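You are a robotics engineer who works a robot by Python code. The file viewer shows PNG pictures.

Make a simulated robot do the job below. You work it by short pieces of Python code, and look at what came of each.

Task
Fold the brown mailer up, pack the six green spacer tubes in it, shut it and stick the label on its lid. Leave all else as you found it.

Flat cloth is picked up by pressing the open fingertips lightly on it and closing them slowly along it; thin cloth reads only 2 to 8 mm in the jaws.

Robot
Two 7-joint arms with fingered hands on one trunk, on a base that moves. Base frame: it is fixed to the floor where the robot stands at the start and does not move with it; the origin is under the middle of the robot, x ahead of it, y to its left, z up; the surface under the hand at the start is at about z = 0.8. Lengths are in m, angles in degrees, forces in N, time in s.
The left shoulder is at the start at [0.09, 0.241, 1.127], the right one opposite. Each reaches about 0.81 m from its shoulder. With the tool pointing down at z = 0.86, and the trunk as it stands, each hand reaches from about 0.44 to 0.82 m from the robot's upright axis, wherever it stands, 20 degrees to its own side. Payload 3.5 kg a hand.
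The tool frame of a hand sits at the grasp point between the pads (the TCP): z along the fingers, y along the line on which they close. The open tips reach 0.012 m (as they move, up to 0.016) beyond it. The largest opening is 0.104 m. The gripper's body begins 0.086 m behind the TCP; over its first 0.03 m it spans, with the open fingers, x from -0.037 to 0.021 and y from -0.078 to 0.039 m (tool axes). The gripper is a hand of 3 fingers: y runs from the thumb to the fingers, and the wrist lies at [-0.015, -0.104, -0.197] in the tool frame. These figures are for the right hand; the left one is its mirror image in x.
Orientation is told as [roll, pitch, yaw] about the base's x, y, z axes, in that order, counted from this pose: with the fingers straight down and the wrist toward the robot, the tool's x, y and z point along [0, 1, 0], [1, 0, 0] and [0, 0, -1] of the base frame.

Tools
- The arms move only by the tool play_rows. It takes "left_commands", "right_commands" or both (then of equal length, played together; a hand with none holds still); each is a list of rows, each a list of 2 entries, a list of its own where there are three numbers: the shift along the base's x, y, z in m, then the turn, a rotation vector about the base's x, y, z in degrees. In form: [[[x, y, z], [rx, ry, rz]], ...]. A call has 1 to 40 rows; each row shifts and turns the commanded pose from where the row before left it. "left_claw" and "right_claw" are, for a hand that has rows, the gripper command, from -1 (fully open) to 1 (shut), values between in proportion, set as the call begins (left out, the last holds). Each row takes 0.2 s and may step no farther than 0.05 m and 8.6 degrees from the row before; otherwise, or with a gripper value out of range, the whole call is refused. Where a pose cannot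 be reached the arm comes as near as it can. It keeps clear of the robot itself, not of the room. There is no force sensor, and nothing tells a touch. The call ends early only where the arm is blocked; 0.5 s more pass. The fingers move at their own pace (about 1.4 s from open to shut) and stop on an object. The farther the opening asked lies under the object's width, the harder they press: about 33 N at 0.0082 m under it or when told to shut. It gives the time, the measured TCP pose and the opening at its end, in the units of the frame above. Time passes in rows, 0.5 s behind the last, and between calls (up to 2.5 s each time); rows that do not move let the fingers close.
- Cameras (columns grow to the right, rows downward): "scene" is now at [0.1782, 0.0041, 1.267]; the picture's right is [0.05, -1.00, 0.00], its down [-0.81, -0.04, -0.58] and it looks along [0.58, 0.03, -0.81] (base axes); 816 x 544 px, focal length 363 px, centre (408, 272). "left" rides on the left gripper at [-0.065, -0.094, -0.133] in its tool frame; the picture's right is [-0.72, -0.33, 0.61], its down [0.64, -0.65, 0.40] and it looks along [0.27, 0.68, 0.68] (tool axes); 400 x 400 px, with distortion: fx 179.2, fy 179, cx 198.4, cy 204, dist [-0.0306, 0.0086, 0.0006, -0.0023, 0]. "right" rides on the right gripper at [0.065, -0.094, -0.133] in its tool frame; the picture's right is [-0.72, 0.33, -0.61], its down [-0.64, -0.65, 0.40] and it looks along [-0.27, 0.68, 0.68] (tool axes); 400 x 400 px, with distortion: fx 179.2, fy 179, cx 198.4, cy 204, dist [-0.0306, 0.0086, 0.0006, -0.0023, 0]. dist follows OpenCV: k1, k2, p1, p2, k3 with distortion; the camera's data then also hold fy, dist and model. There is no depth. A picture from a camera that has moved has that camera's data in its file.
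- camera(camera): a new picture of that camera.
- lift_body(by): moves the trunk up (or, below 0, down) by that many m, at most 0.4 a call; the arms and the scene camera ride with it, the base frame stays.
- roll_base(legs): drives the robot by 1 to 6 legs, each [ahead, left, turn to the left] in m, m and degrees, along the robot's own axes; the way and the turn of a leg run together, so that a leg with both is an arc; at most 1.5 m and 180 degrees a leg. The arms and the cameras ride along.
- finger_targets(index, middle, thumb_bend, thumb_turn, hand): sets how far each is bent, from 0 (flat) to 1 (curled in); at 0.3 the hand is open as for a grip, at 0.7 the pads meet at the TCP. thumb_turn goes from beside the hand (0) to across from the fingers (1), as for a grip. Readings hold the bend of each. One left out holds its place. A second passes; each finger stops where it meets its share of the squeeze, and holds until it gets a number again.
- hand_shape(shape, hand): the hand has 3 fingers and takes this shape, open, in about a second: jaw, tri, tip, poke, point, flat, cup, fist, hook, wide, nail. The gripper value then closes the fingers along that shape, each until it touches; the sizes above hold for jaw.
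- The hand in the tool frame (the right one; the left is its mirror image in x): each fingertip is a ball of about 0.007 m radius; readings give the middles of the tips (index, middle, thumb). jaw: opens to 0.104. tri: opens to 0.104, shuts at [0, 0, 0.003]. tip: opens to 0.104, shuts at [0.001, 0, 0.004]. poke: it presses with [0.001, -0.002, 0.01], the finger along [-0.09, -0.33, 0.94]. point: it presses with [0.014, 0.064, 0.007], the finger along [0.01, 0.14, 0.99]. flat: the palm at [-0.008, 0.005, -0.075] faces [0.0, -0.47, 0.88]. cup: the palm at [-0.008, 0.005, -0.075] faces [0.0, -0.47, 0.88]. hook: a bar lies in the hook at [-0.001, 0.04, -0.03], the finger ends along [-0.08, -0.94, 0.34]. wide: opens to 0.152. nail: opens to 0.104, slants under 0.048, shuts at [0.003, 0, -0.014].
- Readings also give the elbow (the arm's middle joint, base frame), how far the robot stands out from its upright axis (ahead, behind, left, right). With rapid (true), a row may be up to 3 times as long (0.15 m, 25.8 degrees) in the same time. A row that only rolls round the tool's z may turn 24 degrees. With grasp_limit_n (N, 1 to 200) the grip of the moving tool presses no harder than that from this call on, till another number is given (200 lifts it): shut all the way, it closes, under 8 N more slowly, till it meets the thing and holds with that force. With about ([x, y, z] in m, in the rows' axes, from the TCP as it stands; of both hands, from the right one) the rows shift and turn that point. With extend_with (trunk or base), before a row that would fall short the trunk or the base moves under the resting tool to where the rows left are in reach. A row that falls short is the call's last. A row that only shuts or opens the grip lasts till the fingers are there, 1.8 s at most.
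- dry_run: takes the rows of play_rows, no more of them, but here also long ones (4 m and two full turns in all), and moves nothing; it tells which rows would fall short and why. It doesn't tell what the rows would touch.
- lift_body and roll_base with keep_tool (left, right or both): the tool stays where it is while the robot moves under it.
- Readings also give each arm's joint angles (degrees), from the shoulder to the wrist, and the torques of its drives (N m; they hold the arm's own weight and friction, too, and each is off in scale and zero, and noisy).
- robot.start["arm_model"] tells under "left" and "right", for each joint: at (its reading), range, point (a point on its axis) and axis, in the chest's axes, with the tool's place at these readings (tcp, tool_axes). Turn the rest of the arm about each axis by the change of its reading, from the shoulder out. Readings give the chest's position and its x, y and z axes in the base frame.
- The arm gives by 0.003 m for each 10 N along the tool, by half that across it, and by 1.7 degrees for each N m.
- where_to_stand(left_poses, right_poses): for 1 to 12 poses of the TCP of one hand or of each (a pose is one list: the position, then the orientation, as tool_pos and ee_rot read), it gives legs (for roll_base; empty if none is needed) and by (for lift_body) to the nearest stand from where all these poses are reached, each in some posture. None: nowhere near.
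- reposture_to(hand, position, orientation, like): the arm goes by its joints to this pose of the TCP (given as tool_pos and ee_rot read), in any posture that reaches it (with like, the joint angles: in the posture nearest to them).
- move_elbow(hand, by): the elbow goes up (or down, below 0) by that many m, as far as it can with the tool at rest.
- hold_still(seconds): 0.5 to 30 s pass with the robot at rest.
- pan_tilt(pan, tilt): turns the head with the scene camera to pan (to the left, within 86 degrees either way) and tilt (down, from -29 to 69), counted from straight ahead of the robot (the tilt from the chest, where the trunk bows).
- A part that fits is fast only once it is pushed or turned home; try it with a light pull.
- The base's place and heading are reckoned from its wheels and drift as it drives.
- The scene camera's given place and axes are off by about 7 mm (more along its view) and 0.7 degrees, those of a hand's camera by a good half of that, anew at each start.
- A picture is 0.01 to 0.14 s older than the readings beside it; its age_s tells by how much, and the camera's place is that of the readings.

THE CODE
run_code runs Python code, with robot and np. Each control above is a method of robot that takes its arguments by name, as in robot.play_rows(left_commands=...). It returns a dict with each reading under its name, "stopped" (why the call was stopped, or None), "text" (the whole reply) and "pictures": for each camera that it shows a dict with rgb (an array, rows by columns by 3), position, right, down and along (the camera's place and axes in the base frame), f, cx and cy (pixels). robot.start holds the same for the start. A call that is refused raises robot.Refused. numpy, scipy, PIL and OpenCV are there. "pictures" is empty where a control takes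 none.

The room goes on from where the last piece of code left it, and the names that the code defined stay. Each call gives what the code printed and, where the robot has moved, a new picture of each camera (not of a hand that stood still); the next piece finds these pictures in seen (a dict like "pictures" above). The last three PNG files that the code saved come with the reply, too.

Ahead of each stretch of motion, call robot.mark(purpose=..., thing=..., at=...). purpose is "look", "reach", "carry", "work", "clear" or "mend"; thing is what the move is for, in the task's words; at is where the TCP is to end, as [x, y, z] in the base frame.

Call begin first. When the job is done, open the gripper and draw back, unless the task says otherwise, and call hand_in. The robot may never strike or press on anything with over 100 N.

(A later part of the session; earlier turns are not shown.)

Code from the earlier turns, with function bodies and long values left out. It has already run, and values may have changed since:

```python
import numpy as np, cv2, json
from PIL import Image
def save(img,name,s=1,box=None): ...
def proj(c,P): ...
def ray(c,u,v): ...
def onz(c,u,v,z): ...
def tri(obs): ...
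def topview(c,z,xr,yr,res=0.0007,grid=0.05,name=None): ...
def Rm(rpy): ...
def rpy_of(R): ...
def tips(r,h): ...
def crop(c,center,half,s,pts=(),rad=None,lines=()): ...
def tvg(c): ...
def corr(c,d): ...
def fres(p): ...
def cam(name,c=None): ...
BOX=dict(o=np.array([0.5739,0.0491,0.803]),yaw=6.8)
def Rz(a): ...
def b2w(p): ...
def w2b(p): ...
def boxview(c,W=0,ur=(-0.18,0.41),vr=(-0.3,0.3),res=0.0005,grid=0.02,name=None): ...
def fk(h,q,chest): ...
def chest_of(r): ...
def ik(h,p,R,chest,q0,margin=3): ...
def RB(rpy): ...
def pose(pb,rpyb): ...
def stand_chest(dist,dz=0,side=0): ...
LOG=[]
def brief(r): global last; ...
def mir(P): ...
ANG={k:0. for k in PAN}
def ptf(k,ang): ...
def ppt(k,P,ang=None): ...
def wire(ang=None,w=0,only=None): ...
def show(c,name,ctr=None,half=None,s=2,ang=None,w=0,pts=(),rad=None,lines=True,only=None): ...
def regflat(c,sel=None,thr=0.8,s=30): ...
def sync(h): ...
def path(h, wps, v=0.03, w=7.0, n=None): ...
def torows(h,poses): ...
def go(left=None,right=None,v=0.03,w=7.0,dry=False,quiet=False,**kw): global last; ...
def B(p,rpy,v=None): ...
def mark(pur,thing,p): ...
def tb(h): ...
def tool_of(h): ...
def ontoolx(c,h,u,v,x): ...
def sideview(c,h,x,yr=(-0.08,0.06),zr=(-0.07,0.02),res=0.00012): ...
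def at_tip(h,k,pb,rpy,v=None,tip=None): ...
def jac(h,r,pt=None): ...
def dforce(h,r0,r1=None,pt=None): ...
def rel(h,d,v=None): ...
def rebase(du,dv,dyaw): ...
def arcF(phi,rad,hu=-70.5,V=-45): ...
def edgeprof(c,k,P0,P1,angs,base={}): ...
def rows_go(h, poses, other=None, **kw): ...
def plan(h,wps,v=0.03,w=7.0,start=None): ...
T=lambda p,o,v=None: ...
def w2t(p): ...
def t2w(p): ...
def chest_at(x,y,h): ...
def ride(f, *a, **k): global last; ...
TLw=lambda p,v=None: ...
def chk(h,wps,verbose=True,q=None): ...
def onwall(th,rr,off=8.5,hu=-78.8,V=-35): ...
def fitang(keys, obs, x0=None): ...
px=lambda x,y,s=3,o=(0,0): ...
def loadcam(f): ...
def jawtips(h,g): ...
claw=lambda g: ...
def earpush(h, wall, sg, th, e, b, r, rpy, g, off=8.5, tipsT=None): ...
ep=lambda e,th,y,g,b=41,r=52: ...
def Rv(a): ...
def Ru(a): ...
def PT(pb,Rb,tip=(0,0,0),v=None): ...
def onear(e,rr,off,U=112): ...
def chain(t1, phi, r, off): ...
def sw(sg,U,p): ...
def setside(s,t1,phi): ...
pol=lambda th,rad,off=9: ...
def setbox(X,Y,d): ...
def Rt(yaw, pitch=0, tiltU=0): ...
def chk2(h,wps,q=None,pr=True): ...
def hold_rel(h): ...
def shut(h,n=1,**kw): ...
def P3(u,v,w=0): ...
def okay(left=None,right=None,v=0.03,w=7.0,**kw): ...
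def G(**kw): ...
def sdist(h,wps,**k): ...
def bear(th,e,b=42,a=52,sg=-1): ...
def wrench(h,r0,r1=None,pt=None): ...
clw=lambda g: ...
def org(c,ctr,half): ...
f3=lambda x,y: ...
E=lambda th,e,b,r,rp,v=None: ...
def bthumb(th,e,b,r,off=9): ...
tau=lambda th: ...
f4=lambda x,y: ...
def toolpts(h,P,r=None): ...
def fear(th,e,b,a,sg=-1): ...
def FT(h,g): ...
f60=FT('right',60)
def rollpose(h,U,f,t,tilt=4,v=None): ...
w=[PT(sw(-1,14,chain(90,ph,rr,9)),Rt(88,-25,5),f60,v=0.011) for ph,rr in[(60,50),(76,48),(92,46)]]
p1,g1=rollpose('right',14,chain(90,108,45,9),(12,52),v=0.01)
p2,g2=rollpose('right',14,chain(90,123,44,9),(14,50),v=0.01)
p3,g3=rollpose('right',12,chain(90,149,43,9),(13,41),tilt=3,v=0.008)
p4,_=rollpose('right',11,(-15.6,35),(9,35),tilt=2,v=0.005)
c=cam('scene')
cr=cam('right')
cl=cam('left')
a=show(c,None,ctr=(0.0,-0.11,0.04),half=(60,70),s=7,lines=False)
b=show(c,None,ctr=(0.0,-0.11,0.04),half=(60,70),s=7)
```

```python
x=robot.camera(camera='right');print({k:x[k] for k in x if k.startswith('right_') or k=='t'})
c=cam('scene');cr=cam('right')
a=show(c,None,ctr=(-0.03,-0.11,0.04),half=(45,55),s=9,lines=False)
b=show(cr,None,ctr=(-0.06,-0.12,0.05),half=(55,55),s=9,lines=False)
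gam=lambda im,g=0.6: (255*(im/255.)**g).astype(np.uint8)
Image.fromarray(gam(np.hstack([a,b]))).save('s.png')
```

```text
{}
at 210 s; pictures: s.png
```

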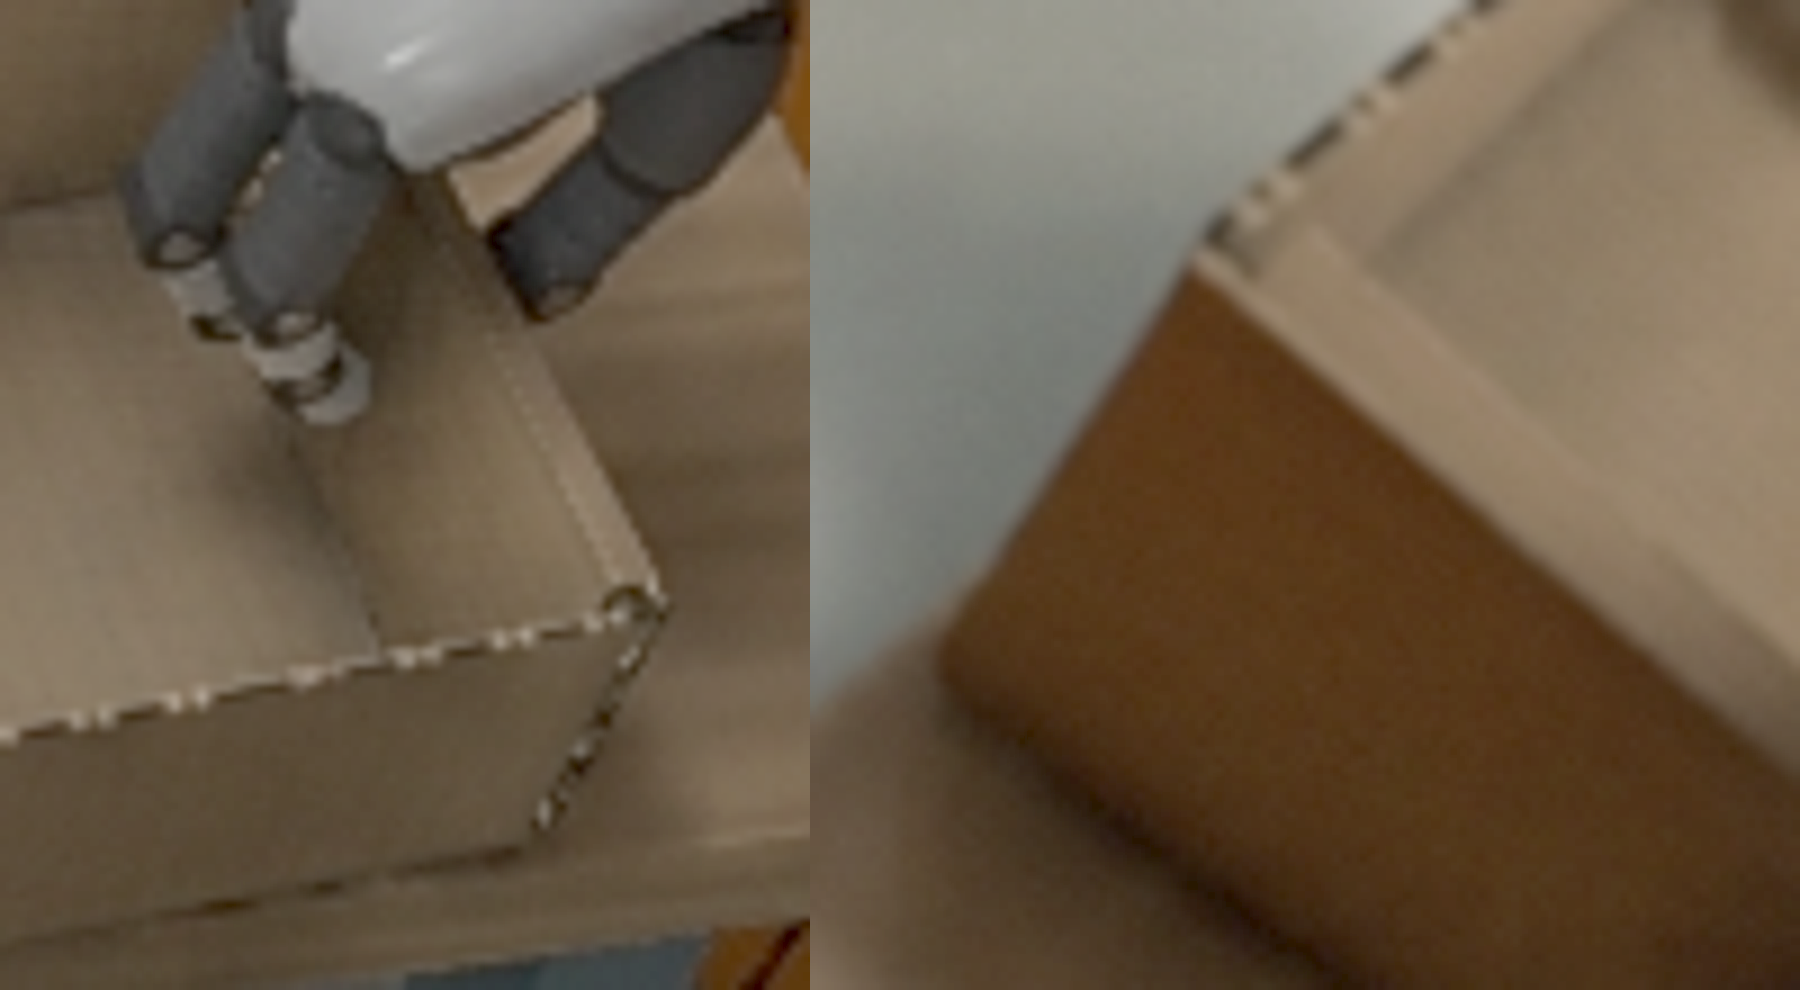

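```python
r=shut('right',grasp_limit_n=200);print(tb('right'))
c=cam('scene');cr=cam('right')
a=show(c,None,ctr=(-0.03,-0.11,0.04),half=(45,55),s=9,lines=False)
b=show(c,None,ctr=(-0.03,-0.11,0.04),half=(45,55),s=9,only=['base','oR','iR','F'])
Image.fromarray(gam(np.hstack([a,b]))).save('s.png')
```

```text
t 210.8 stopped None
  left pos [0.4612, 0.0585, 0.8228] box [ 20.5 115.8  19.8] rot [47.9, -0.3, -69.1] w 0.0002 wide [0.7, 0.71, 0.69, 1.0] q [56.7, 31.3, -81.3, 111.6, 10.4, -44.4, -10.4] elb [0.1281, 0.335, 0.9843]
  right pos [0.5378, -0.169, 0.8391] box [   8.9 -124.    36.1] rot [-2.1, 0.3, 110.0] w 0.0143 jaw [0.69, 0.68, 0.66, 1.0] q [72.4, 54.6, -75.4, 89.0, 107.8, -62.7, -67.5] elb [0.397, -0.4697, 1.0792]
[[   3.2 -113.3   33. ]
 [  20.  -111.5   34. ]
 [   7.5 -132.    35.4]]
at 211 s; pictures: scene, right, s.png
```

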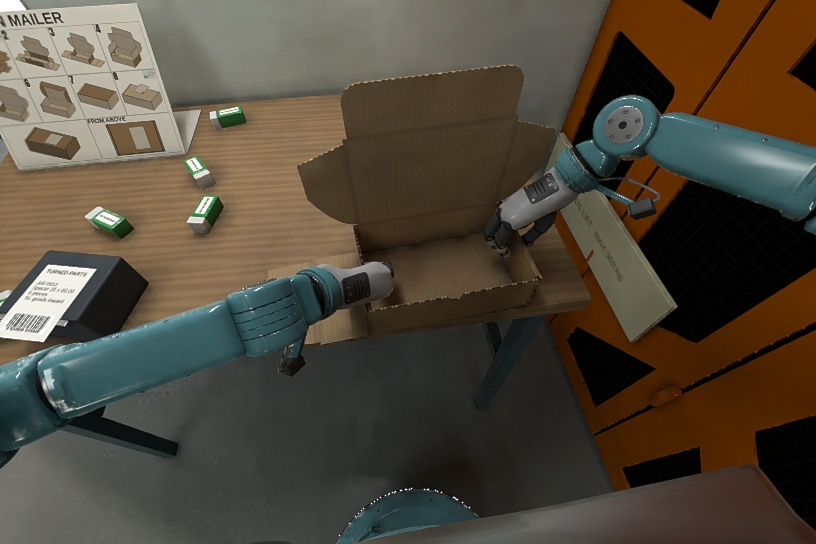

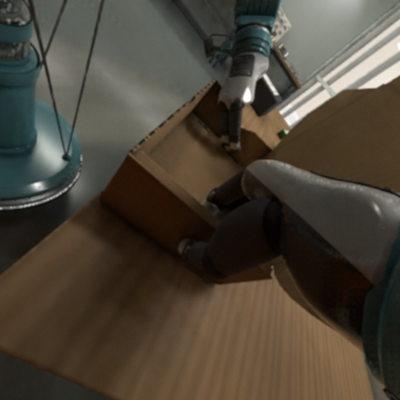

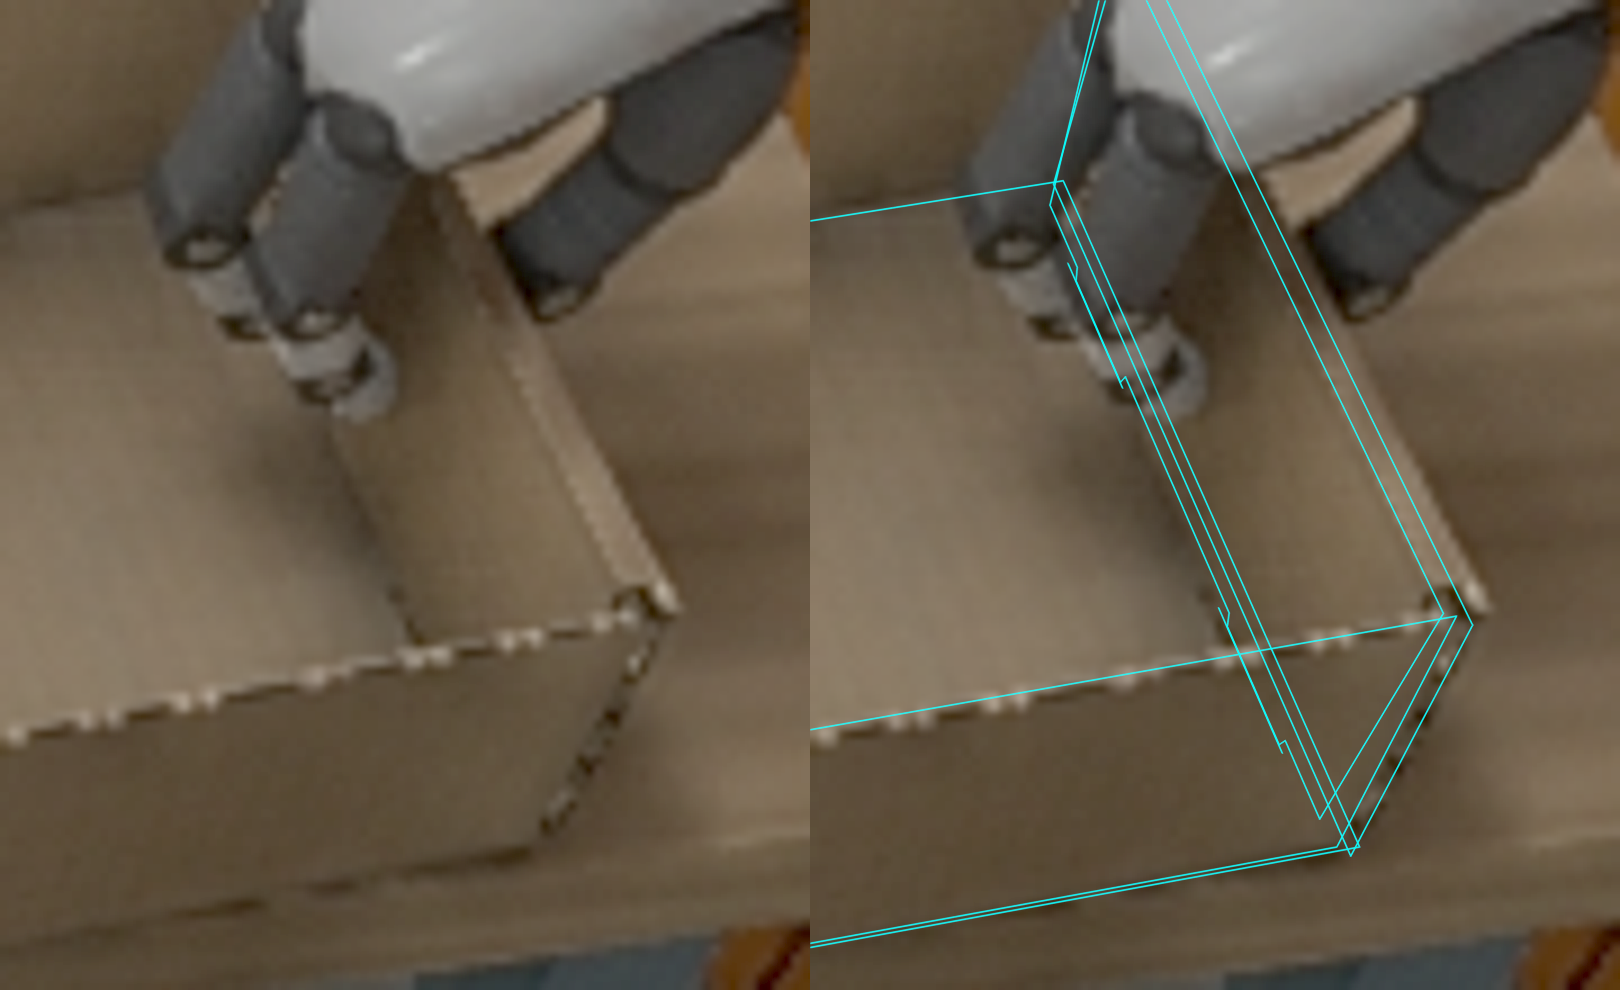

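```python
print([l for x in LOG[-3:] for l in x['text'].split('\n') if 'click' in l.lower() or 'sound' in l.lower() or 'hear' in l.lower()])
r=G(right=[rel('right',(0,0,-9),0.003)]);print(tb('right'))
print([k for k in r if k not in LOG[-5]])
c=cam('scene');cr=cam('right')
a=show(c,None,ctr=(-0.03,-0.11,0.04),half=(45,55),s=9,lines=False)
b=show(cr,None,ctr=(-0.06,-0.12,0.05),half=(55,55),s=9,lines=False)
Image.fromarray(gam(np.hstack([a,b]))).save('s.png')
```

```text
[]
t 211.8 stopped None
  left pos [0.461, 0.0588, 0.8228] box [ 20.4 116.1  19.8] rot [47.9, -0.3, -69.1] w 0.0002 wide [0.7, 0.71, 0.69, 1.0] q [56.7, 31.3, -81.3, 111.4, 10.5, -44.3, -10.4] elb [0.1281, 0.335, 0.9843]
  right pos [0.5378, -0.169, 0.8377] box [   8.9 -124.    34.7] rot [-2.3, 0.1, 110.0] w 0.0112 jaw [0.69, 0.68, 0.67, 1.0] q [72.0, 54.4, -75.1, 88.4, 108.0, -62.5, -68.2] elb [0.3939, -0.4656, 1.0842]
  err right [-1.  -1.8  5.2] [-0.  -0.3 -0.4]
[[   0.2 -114.9   31.8]
 [  20.1 -111.5   32.7]
 [   8.1 -130.7   33.7]]
[]
at 212 s; pictures: scene, right, s.png
```

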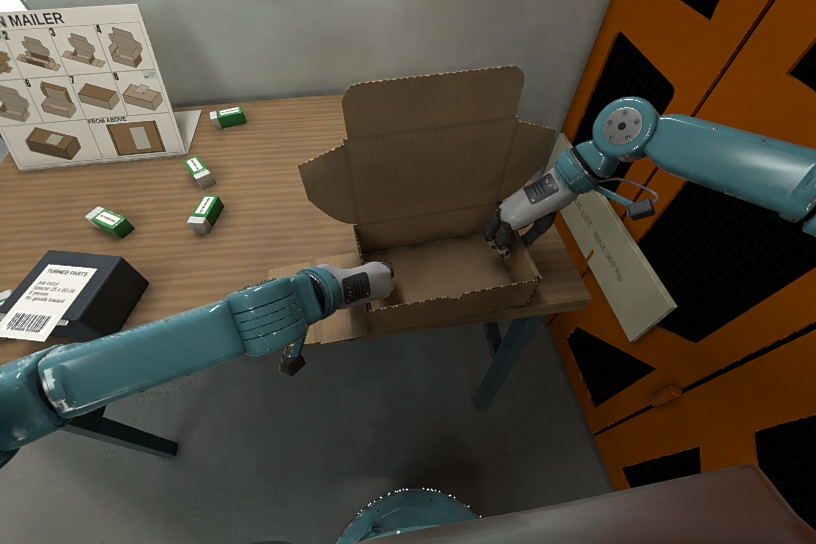

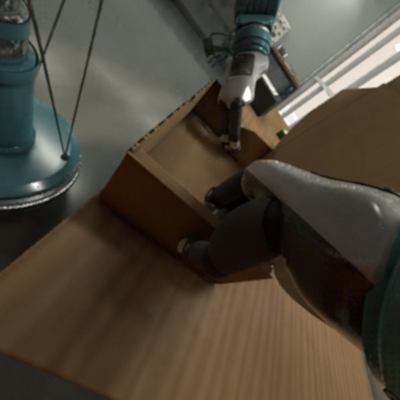

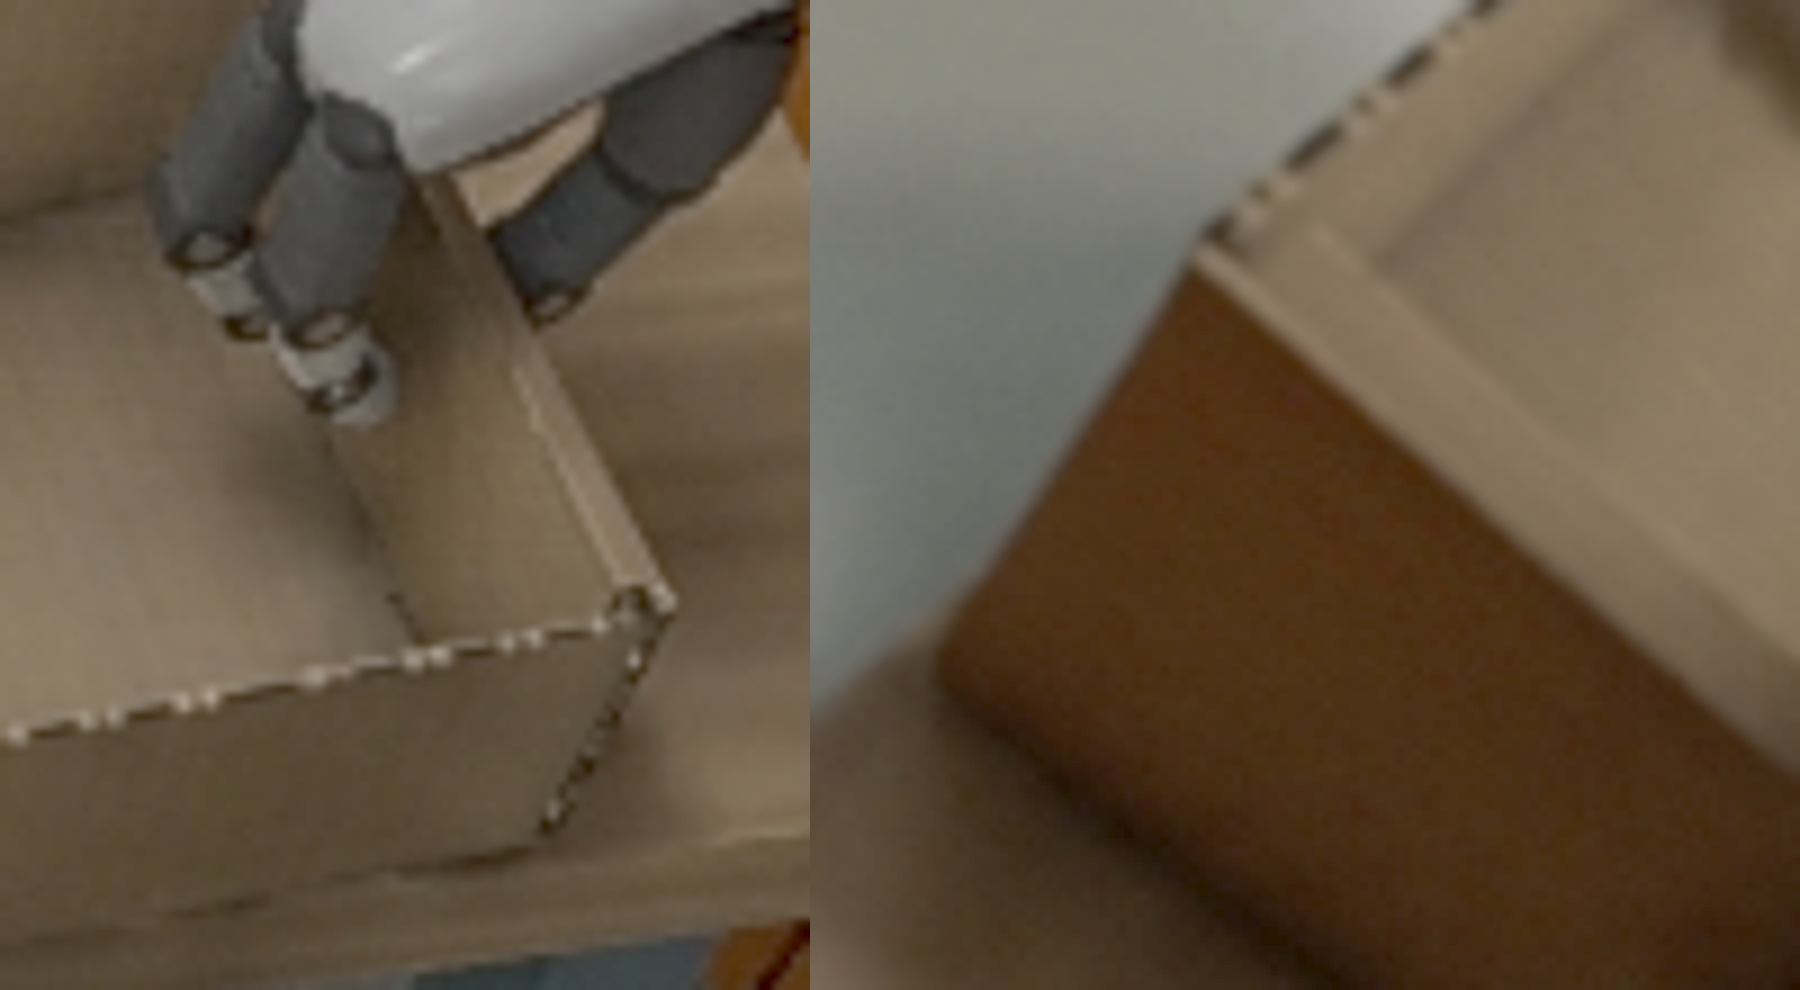

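```python
setside('R',90,180);ANG.update(eFR=90,eBR=90)
hl=hold_rel('left');hr=hold_rel('right')
piv=b2w(np.array([9,-122,0])/1000);da=3.6
BOX['o']=piv+Rz(da)@(BOX['o']-piv);BOX['yaw']+=da
print(w2t(BOX['o']),w2t(b2w([-0.0725,0.276,0])))
wl=[rel('left',(1,-2,7),0.007),PT(hl[0]+[1,-3,8],hl[1],v=0.005)];wr=[rel('right',(0,0,4),0.004),PT(hr[0]+[0,0,5],hr[1],v=0.00033)]
mark('carry','brown mailer',wl[-1][0])
r=G(left=wl,right=wr)
r=shut('right',c=claw(50));print(tb('right'))
c=cam('scene');cr=cam('right')
a=show(c,None,ctr=(-0.03,-0.11,0.04),half=(45,55),s=9,lines=False)
b=show(cr,None,ctr=(-0.06,-0.12,0.05),half=(55,55),s=9,lines=False)
Image.fromarray(gam(np.hstack([a,b]))).save('h.png');show(c,'s.png',ctr=(0.0,0.05,0.07),half=(190,150),s=4);
```

```text
[0.06874874 0.23313847 0.003     ] [-0.03443644  0.4991931   0.003     ]
t 213.2 stopped None
  left pos [0.4495, 0.0556, 0.8236] box [ 23.5 116.9  20.6] rot [47.5, 0.3, -65.6] w 0.0002 wide [0.7, 0.71, 0.69, 1.0] q [53.9, 30.0, -80.2, 114.5, 6.2, -51.0, -7.6] elb [0.1249, 0.324, 0.9725]
  right pos [0.5372, -0.1669, 0.8388] box [   9.1 -121.8   35.8] rot [-2.2, -0.2, 114.0] w 0.0111 jaw [0.69, 0.68, 0.67, 1.0] q [72.2, 53.1, -74.7, 86.7, 109.2, -65.4, -72.2] elb [0.3971, -0.4638, 1.0779]
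  err left [ 4.1 -0.5  3.1] [ 0.5 -0.3 -0.6]
  err right [-0.8  0.3  1.3] [ 0.2 -0.1  0. ]
t 214.9 stopped None
  left pos [0.448, 0.0543, 0.8227] box [ 21.6 116.3  19.7] rot [47.5, -0.1, -65.5] w 0.0002 wide [0.7, 0.71, 0.69, 1.0] q [53.7, 29.8, -80.1, 114.7, 5.8, -51.2, -7.4] elb [0.1253, 0.3254, 0.9678]
  right pos [0.5367, -0.1673, 0.8365] box [   8.5 -122.    33.5] rot [-2.1, -0.2, 113.9] w 0.0547 jaw [0.5, 0.47, 0.5, 1.0] q [72.0, 53.0, -74.8, 86.6, 109.0, -65.2, -72.2] elb [0.3993, -0.4621, 1.0772]
[[   3.1  -89.7   29.2]
 [  20.2  -85.2   31.5]
 [   7.8 -154.3   30.3]]
at 215 s; pictures: scene, right, left, h.png, s.png
```

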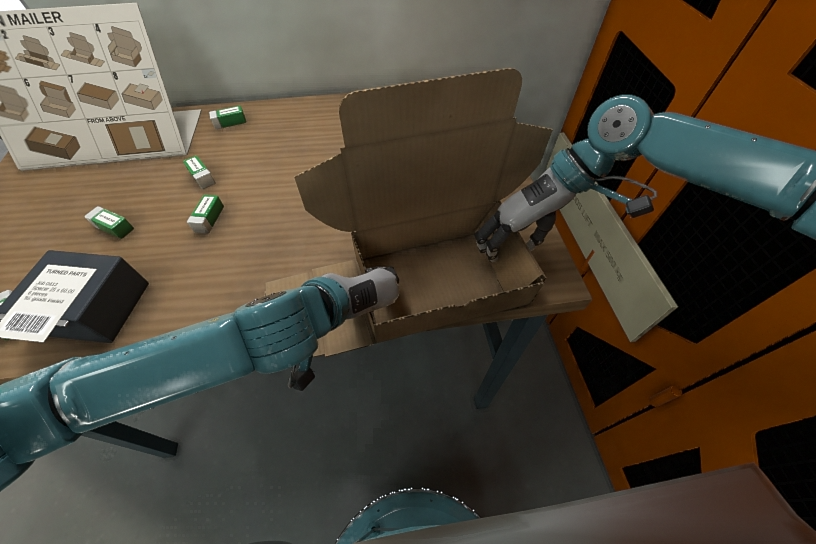

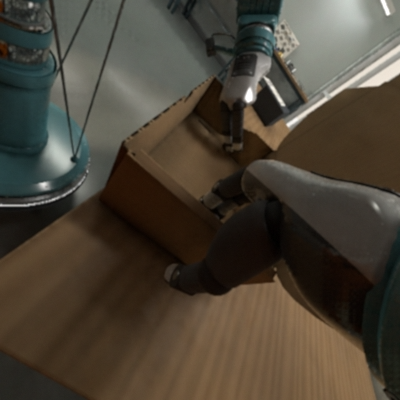

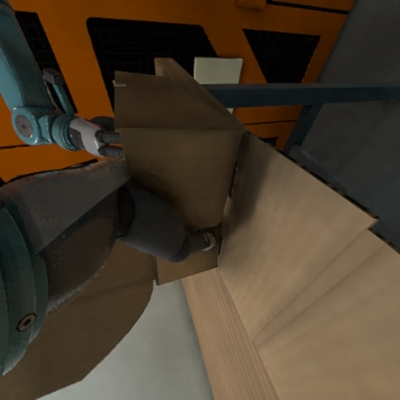

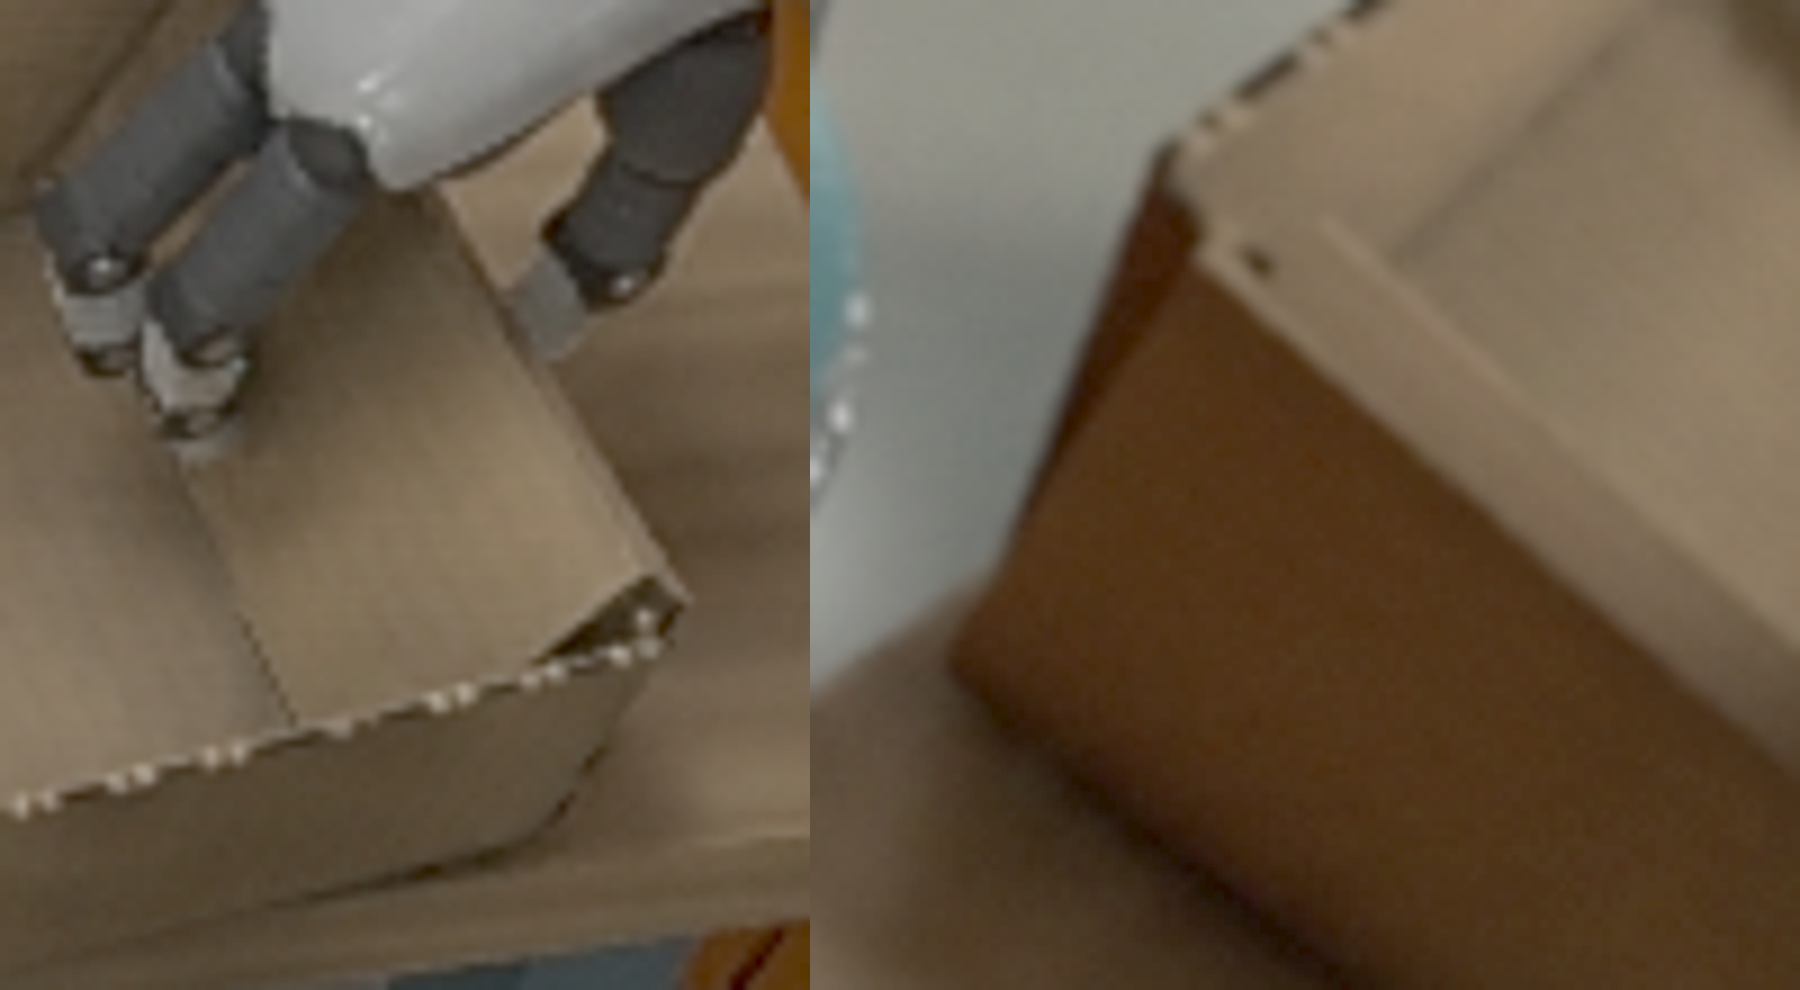

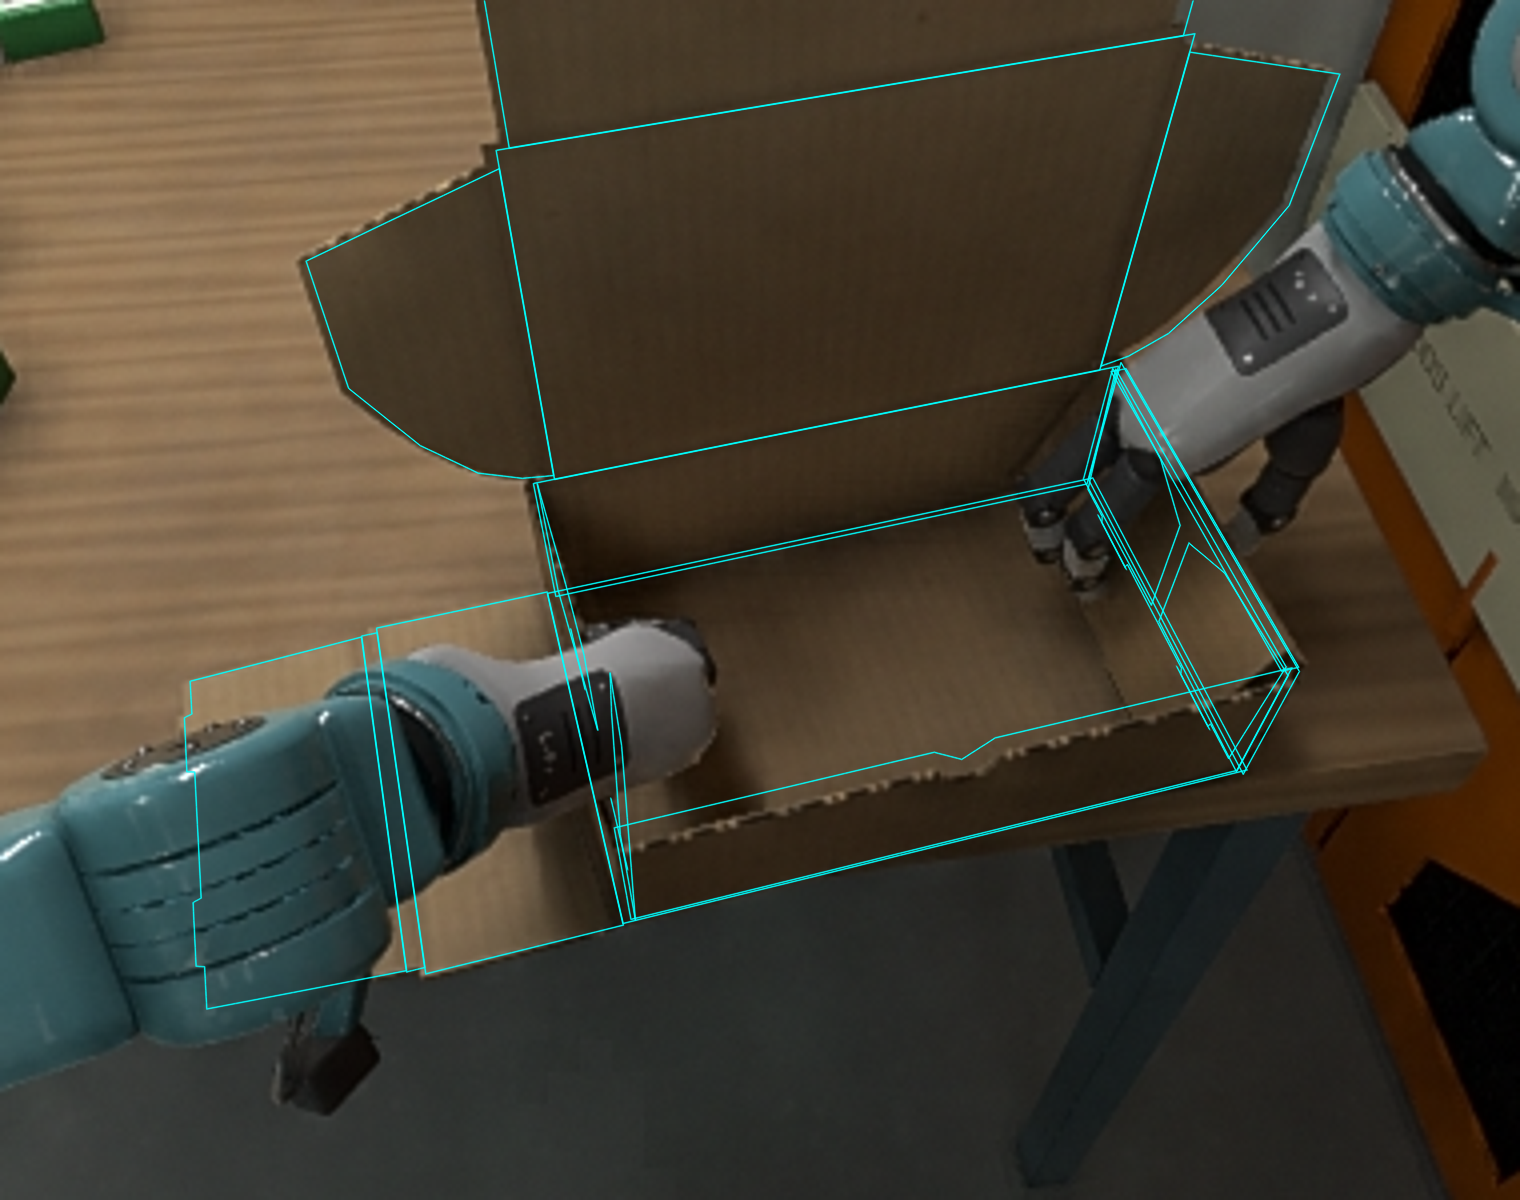

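```python
mark('mend','brown mailer',b2w(np.array([37,-122,24])/1000))
w=[PT((24,-122,33),Rt(89,0,25),v=0.01),PT((36,-122,30),Rt(89,0,46),v=0.01)]
r=G(right=w,left=[rel('left',(-1,1,-7),0.002)]);rRa=r
r=shut('right');print(tb('right'))
r=shut('right');print(tb('right'))
c=cam('scene');cr=cam('right')
a=show(c,None,ctr=(-0.03,-0.11,0.04),half=(45,55),s=9,lines=False)
b=show(cr,None,ctr=(-0.02,-0.12,0.07),half=(165,165),s=3,lines=False)
Image.fromarray(gam(np.hstack([a,b]))).save('h.png')
```

```text
t 217.9 stopped None
  left pos [0.4482, 0.0533, 0.8214] box [ 21.4 115.4  18.4] rot [47.7, -0.2, -65.5] w 0.0002 wide [0.7, 0.71, 0.69, 1.0] q [53.2, 29.8, -80.1, 114.1, 5.4, -50.6, -7.2] elb [0.1223, 0.3221, 0.9738]
  right pos [0.5608, -0.1548, 0.8315] box [  35.6 -120.8   28.5] rot [-45.9, -0.6, 114.1] w 0.0511 jaw [0.51, 0.51, 0.5, 1.0] q [55.1, 66.9, -73.3, 108.3, 89.5, -17.5, -86.1] elb [0.3403, -0.5278, 1.0724]
  err left [ 2.9 -3.   7.9] [ 0.1 -0.7 -0.5]
  err right [-0.4  1.2 -1.5] [-0.1  0.  -0.2]
t 220.8 stopped None
  left pos [0.4484, 0.053, 0.8213] box [ 21.4 115.   18.3] rot [47.7, -0.2, -65.5] w 0.0002 wide [0.7, 0.71, 0.69, 1.0] q [53.2, 29.8, -80.1, 114.2, 5.4, -50.6, -7.2] elb [0.1223, 0.3221, 0.9738]
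  right pos [0.5625, -0.1578, 0.8318] box [  35.9 -124.3   28.8] rot [-45.9, -0.4, 114.1] w 0.0273 jaw [0.56, 0.58, 0.66, 1.0] q [55.1, 67.0, -73.3, 108.1, 89.6, -17.5, -86.3] elb [0.3403, -0.5278, 1.0724]
[[  34.7  -99.2   21.5]
 [  45.8 -100.    34.8]
 [  35.9 -132.5   27.5]]
t 221.6 stopped None
  left pos [0.4483, 0.053, 0.8214] box [ 21.4 115.   18.4] rot [47.7, -0.2, -65.5] w 0.0002 wide [0.7, 0.71, 0.69, 1.0] q [53.2, 29.8, -80.1, 114.2, 5.3, -50.5, -7.2] elb [0.1223, 0.3221, 0.9738]
  right pos [0.5643, -0.1603, 0.8314] box [  36.4 -127.3   28.4] rot [-45.7, 0.1, 113.5] w 0.0148 jaw [0.66, 0.65, 0.7, 1.0] q [55.4, 67.1, -73.4, 108.1, 88.1, -17.9, -84.5] elb [0.3409, -0.5277, 1.0746]
[[  33.9 -111.9   23.4]
 [  45.5 -111.5   35.7]
 [  35.9 -130.6   27.3]]
at 222 s; pictures: scene, right, h.png
```

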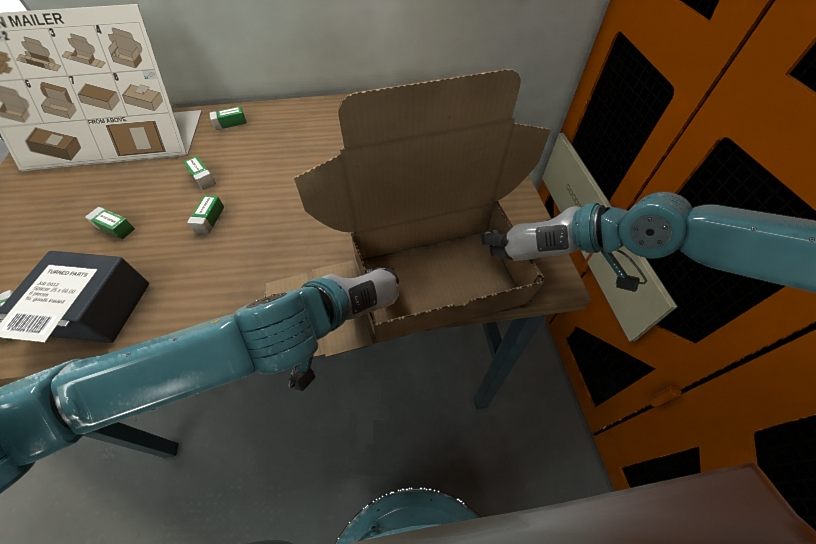

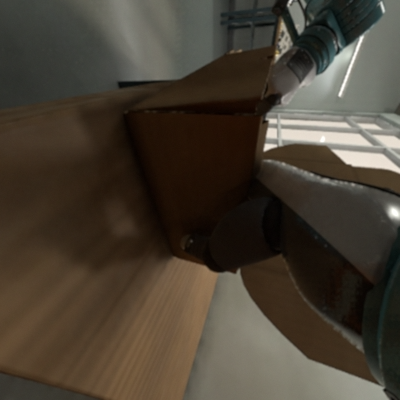

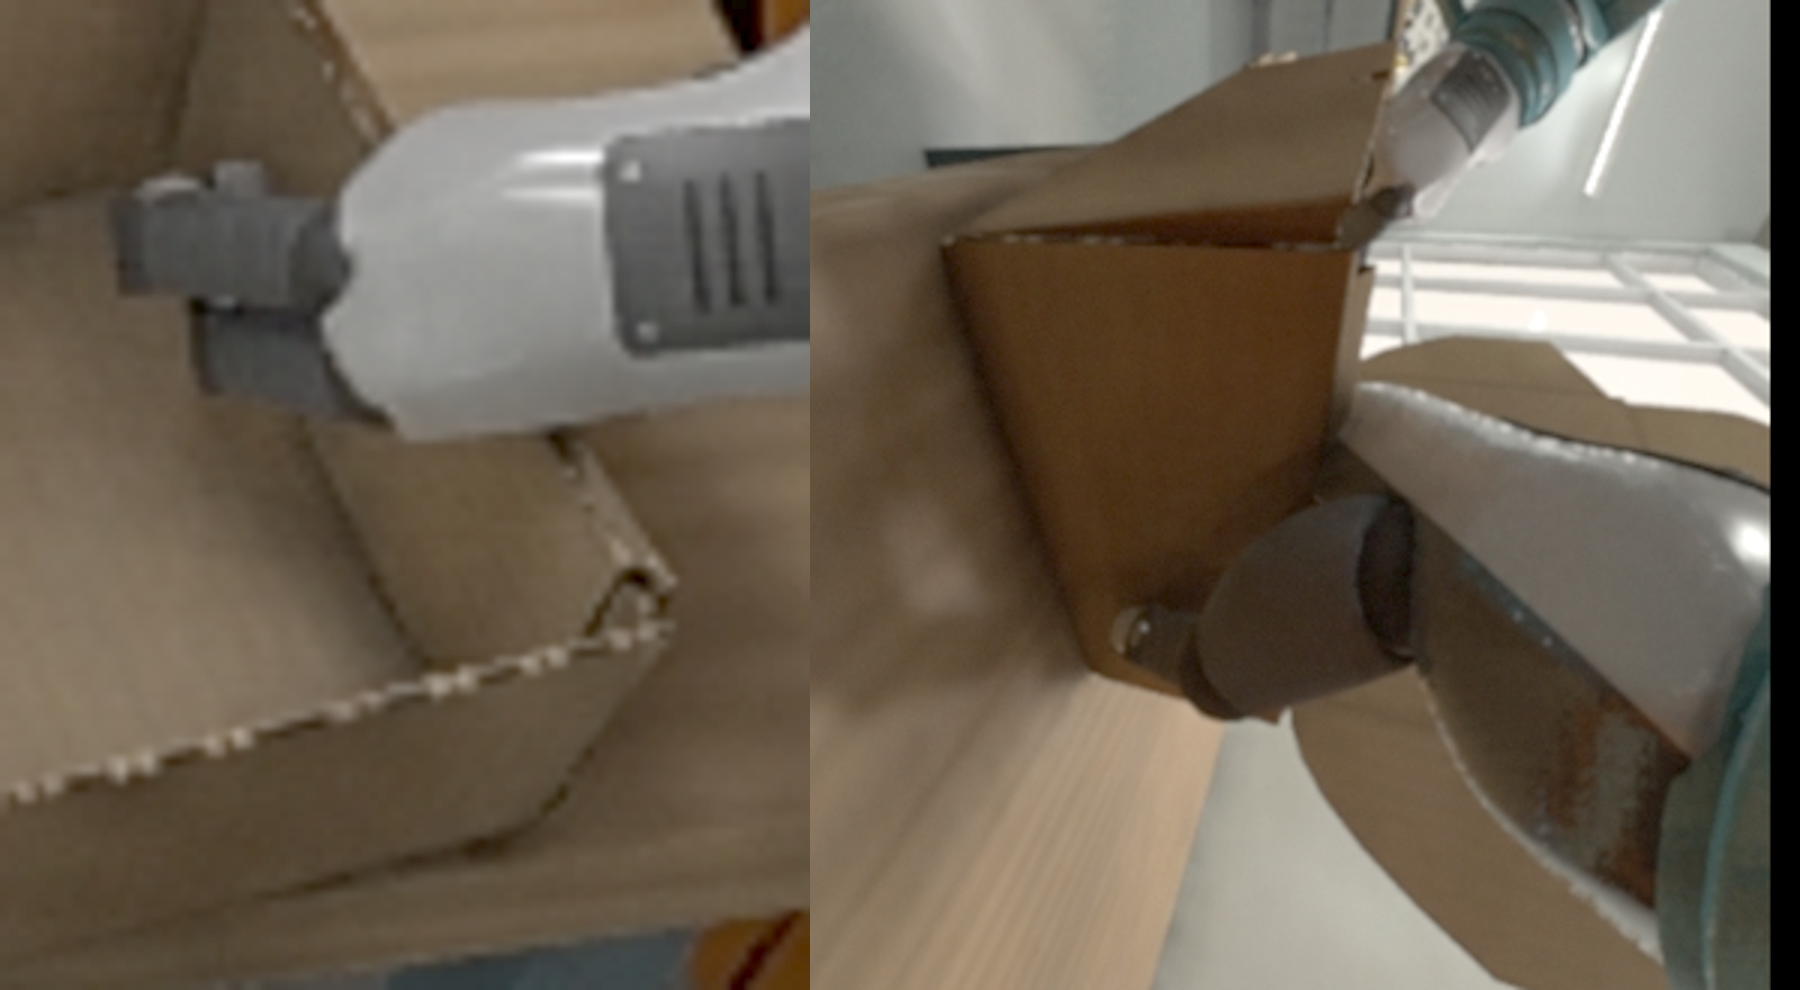

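```python
cl=cam('left');ANG.update(F=83)
Image.fromarray(gam(np.hstack([show(cl,None,ctr=(190,190),half=(130,130),s=3,lines=False),show(cl,None,ctr=(190,190),half=(130,130),s=3,only=['F','eFL','eBL','B','base'])]))).save('h.png')
Image.fromarray(gam(np.hstack([show(c,None,ctr=(-0.04,0.11,0.05),half=(50,50),s=8,lines=False),show(c,None,ctr=(-0.04,0.11,0.05),half=(50,50),s=8,only=['F','eFL','eBL','B','base'])]))).save('s.png')
Image.fromarray(gam(show(cr,None,ctr=(200,130),half=(110,130),s=4,only=['F','eFR','oR','sR','base']))).save('r.png')
```

```text
at 222 s; pictures: h.png, s.png, r.png
```

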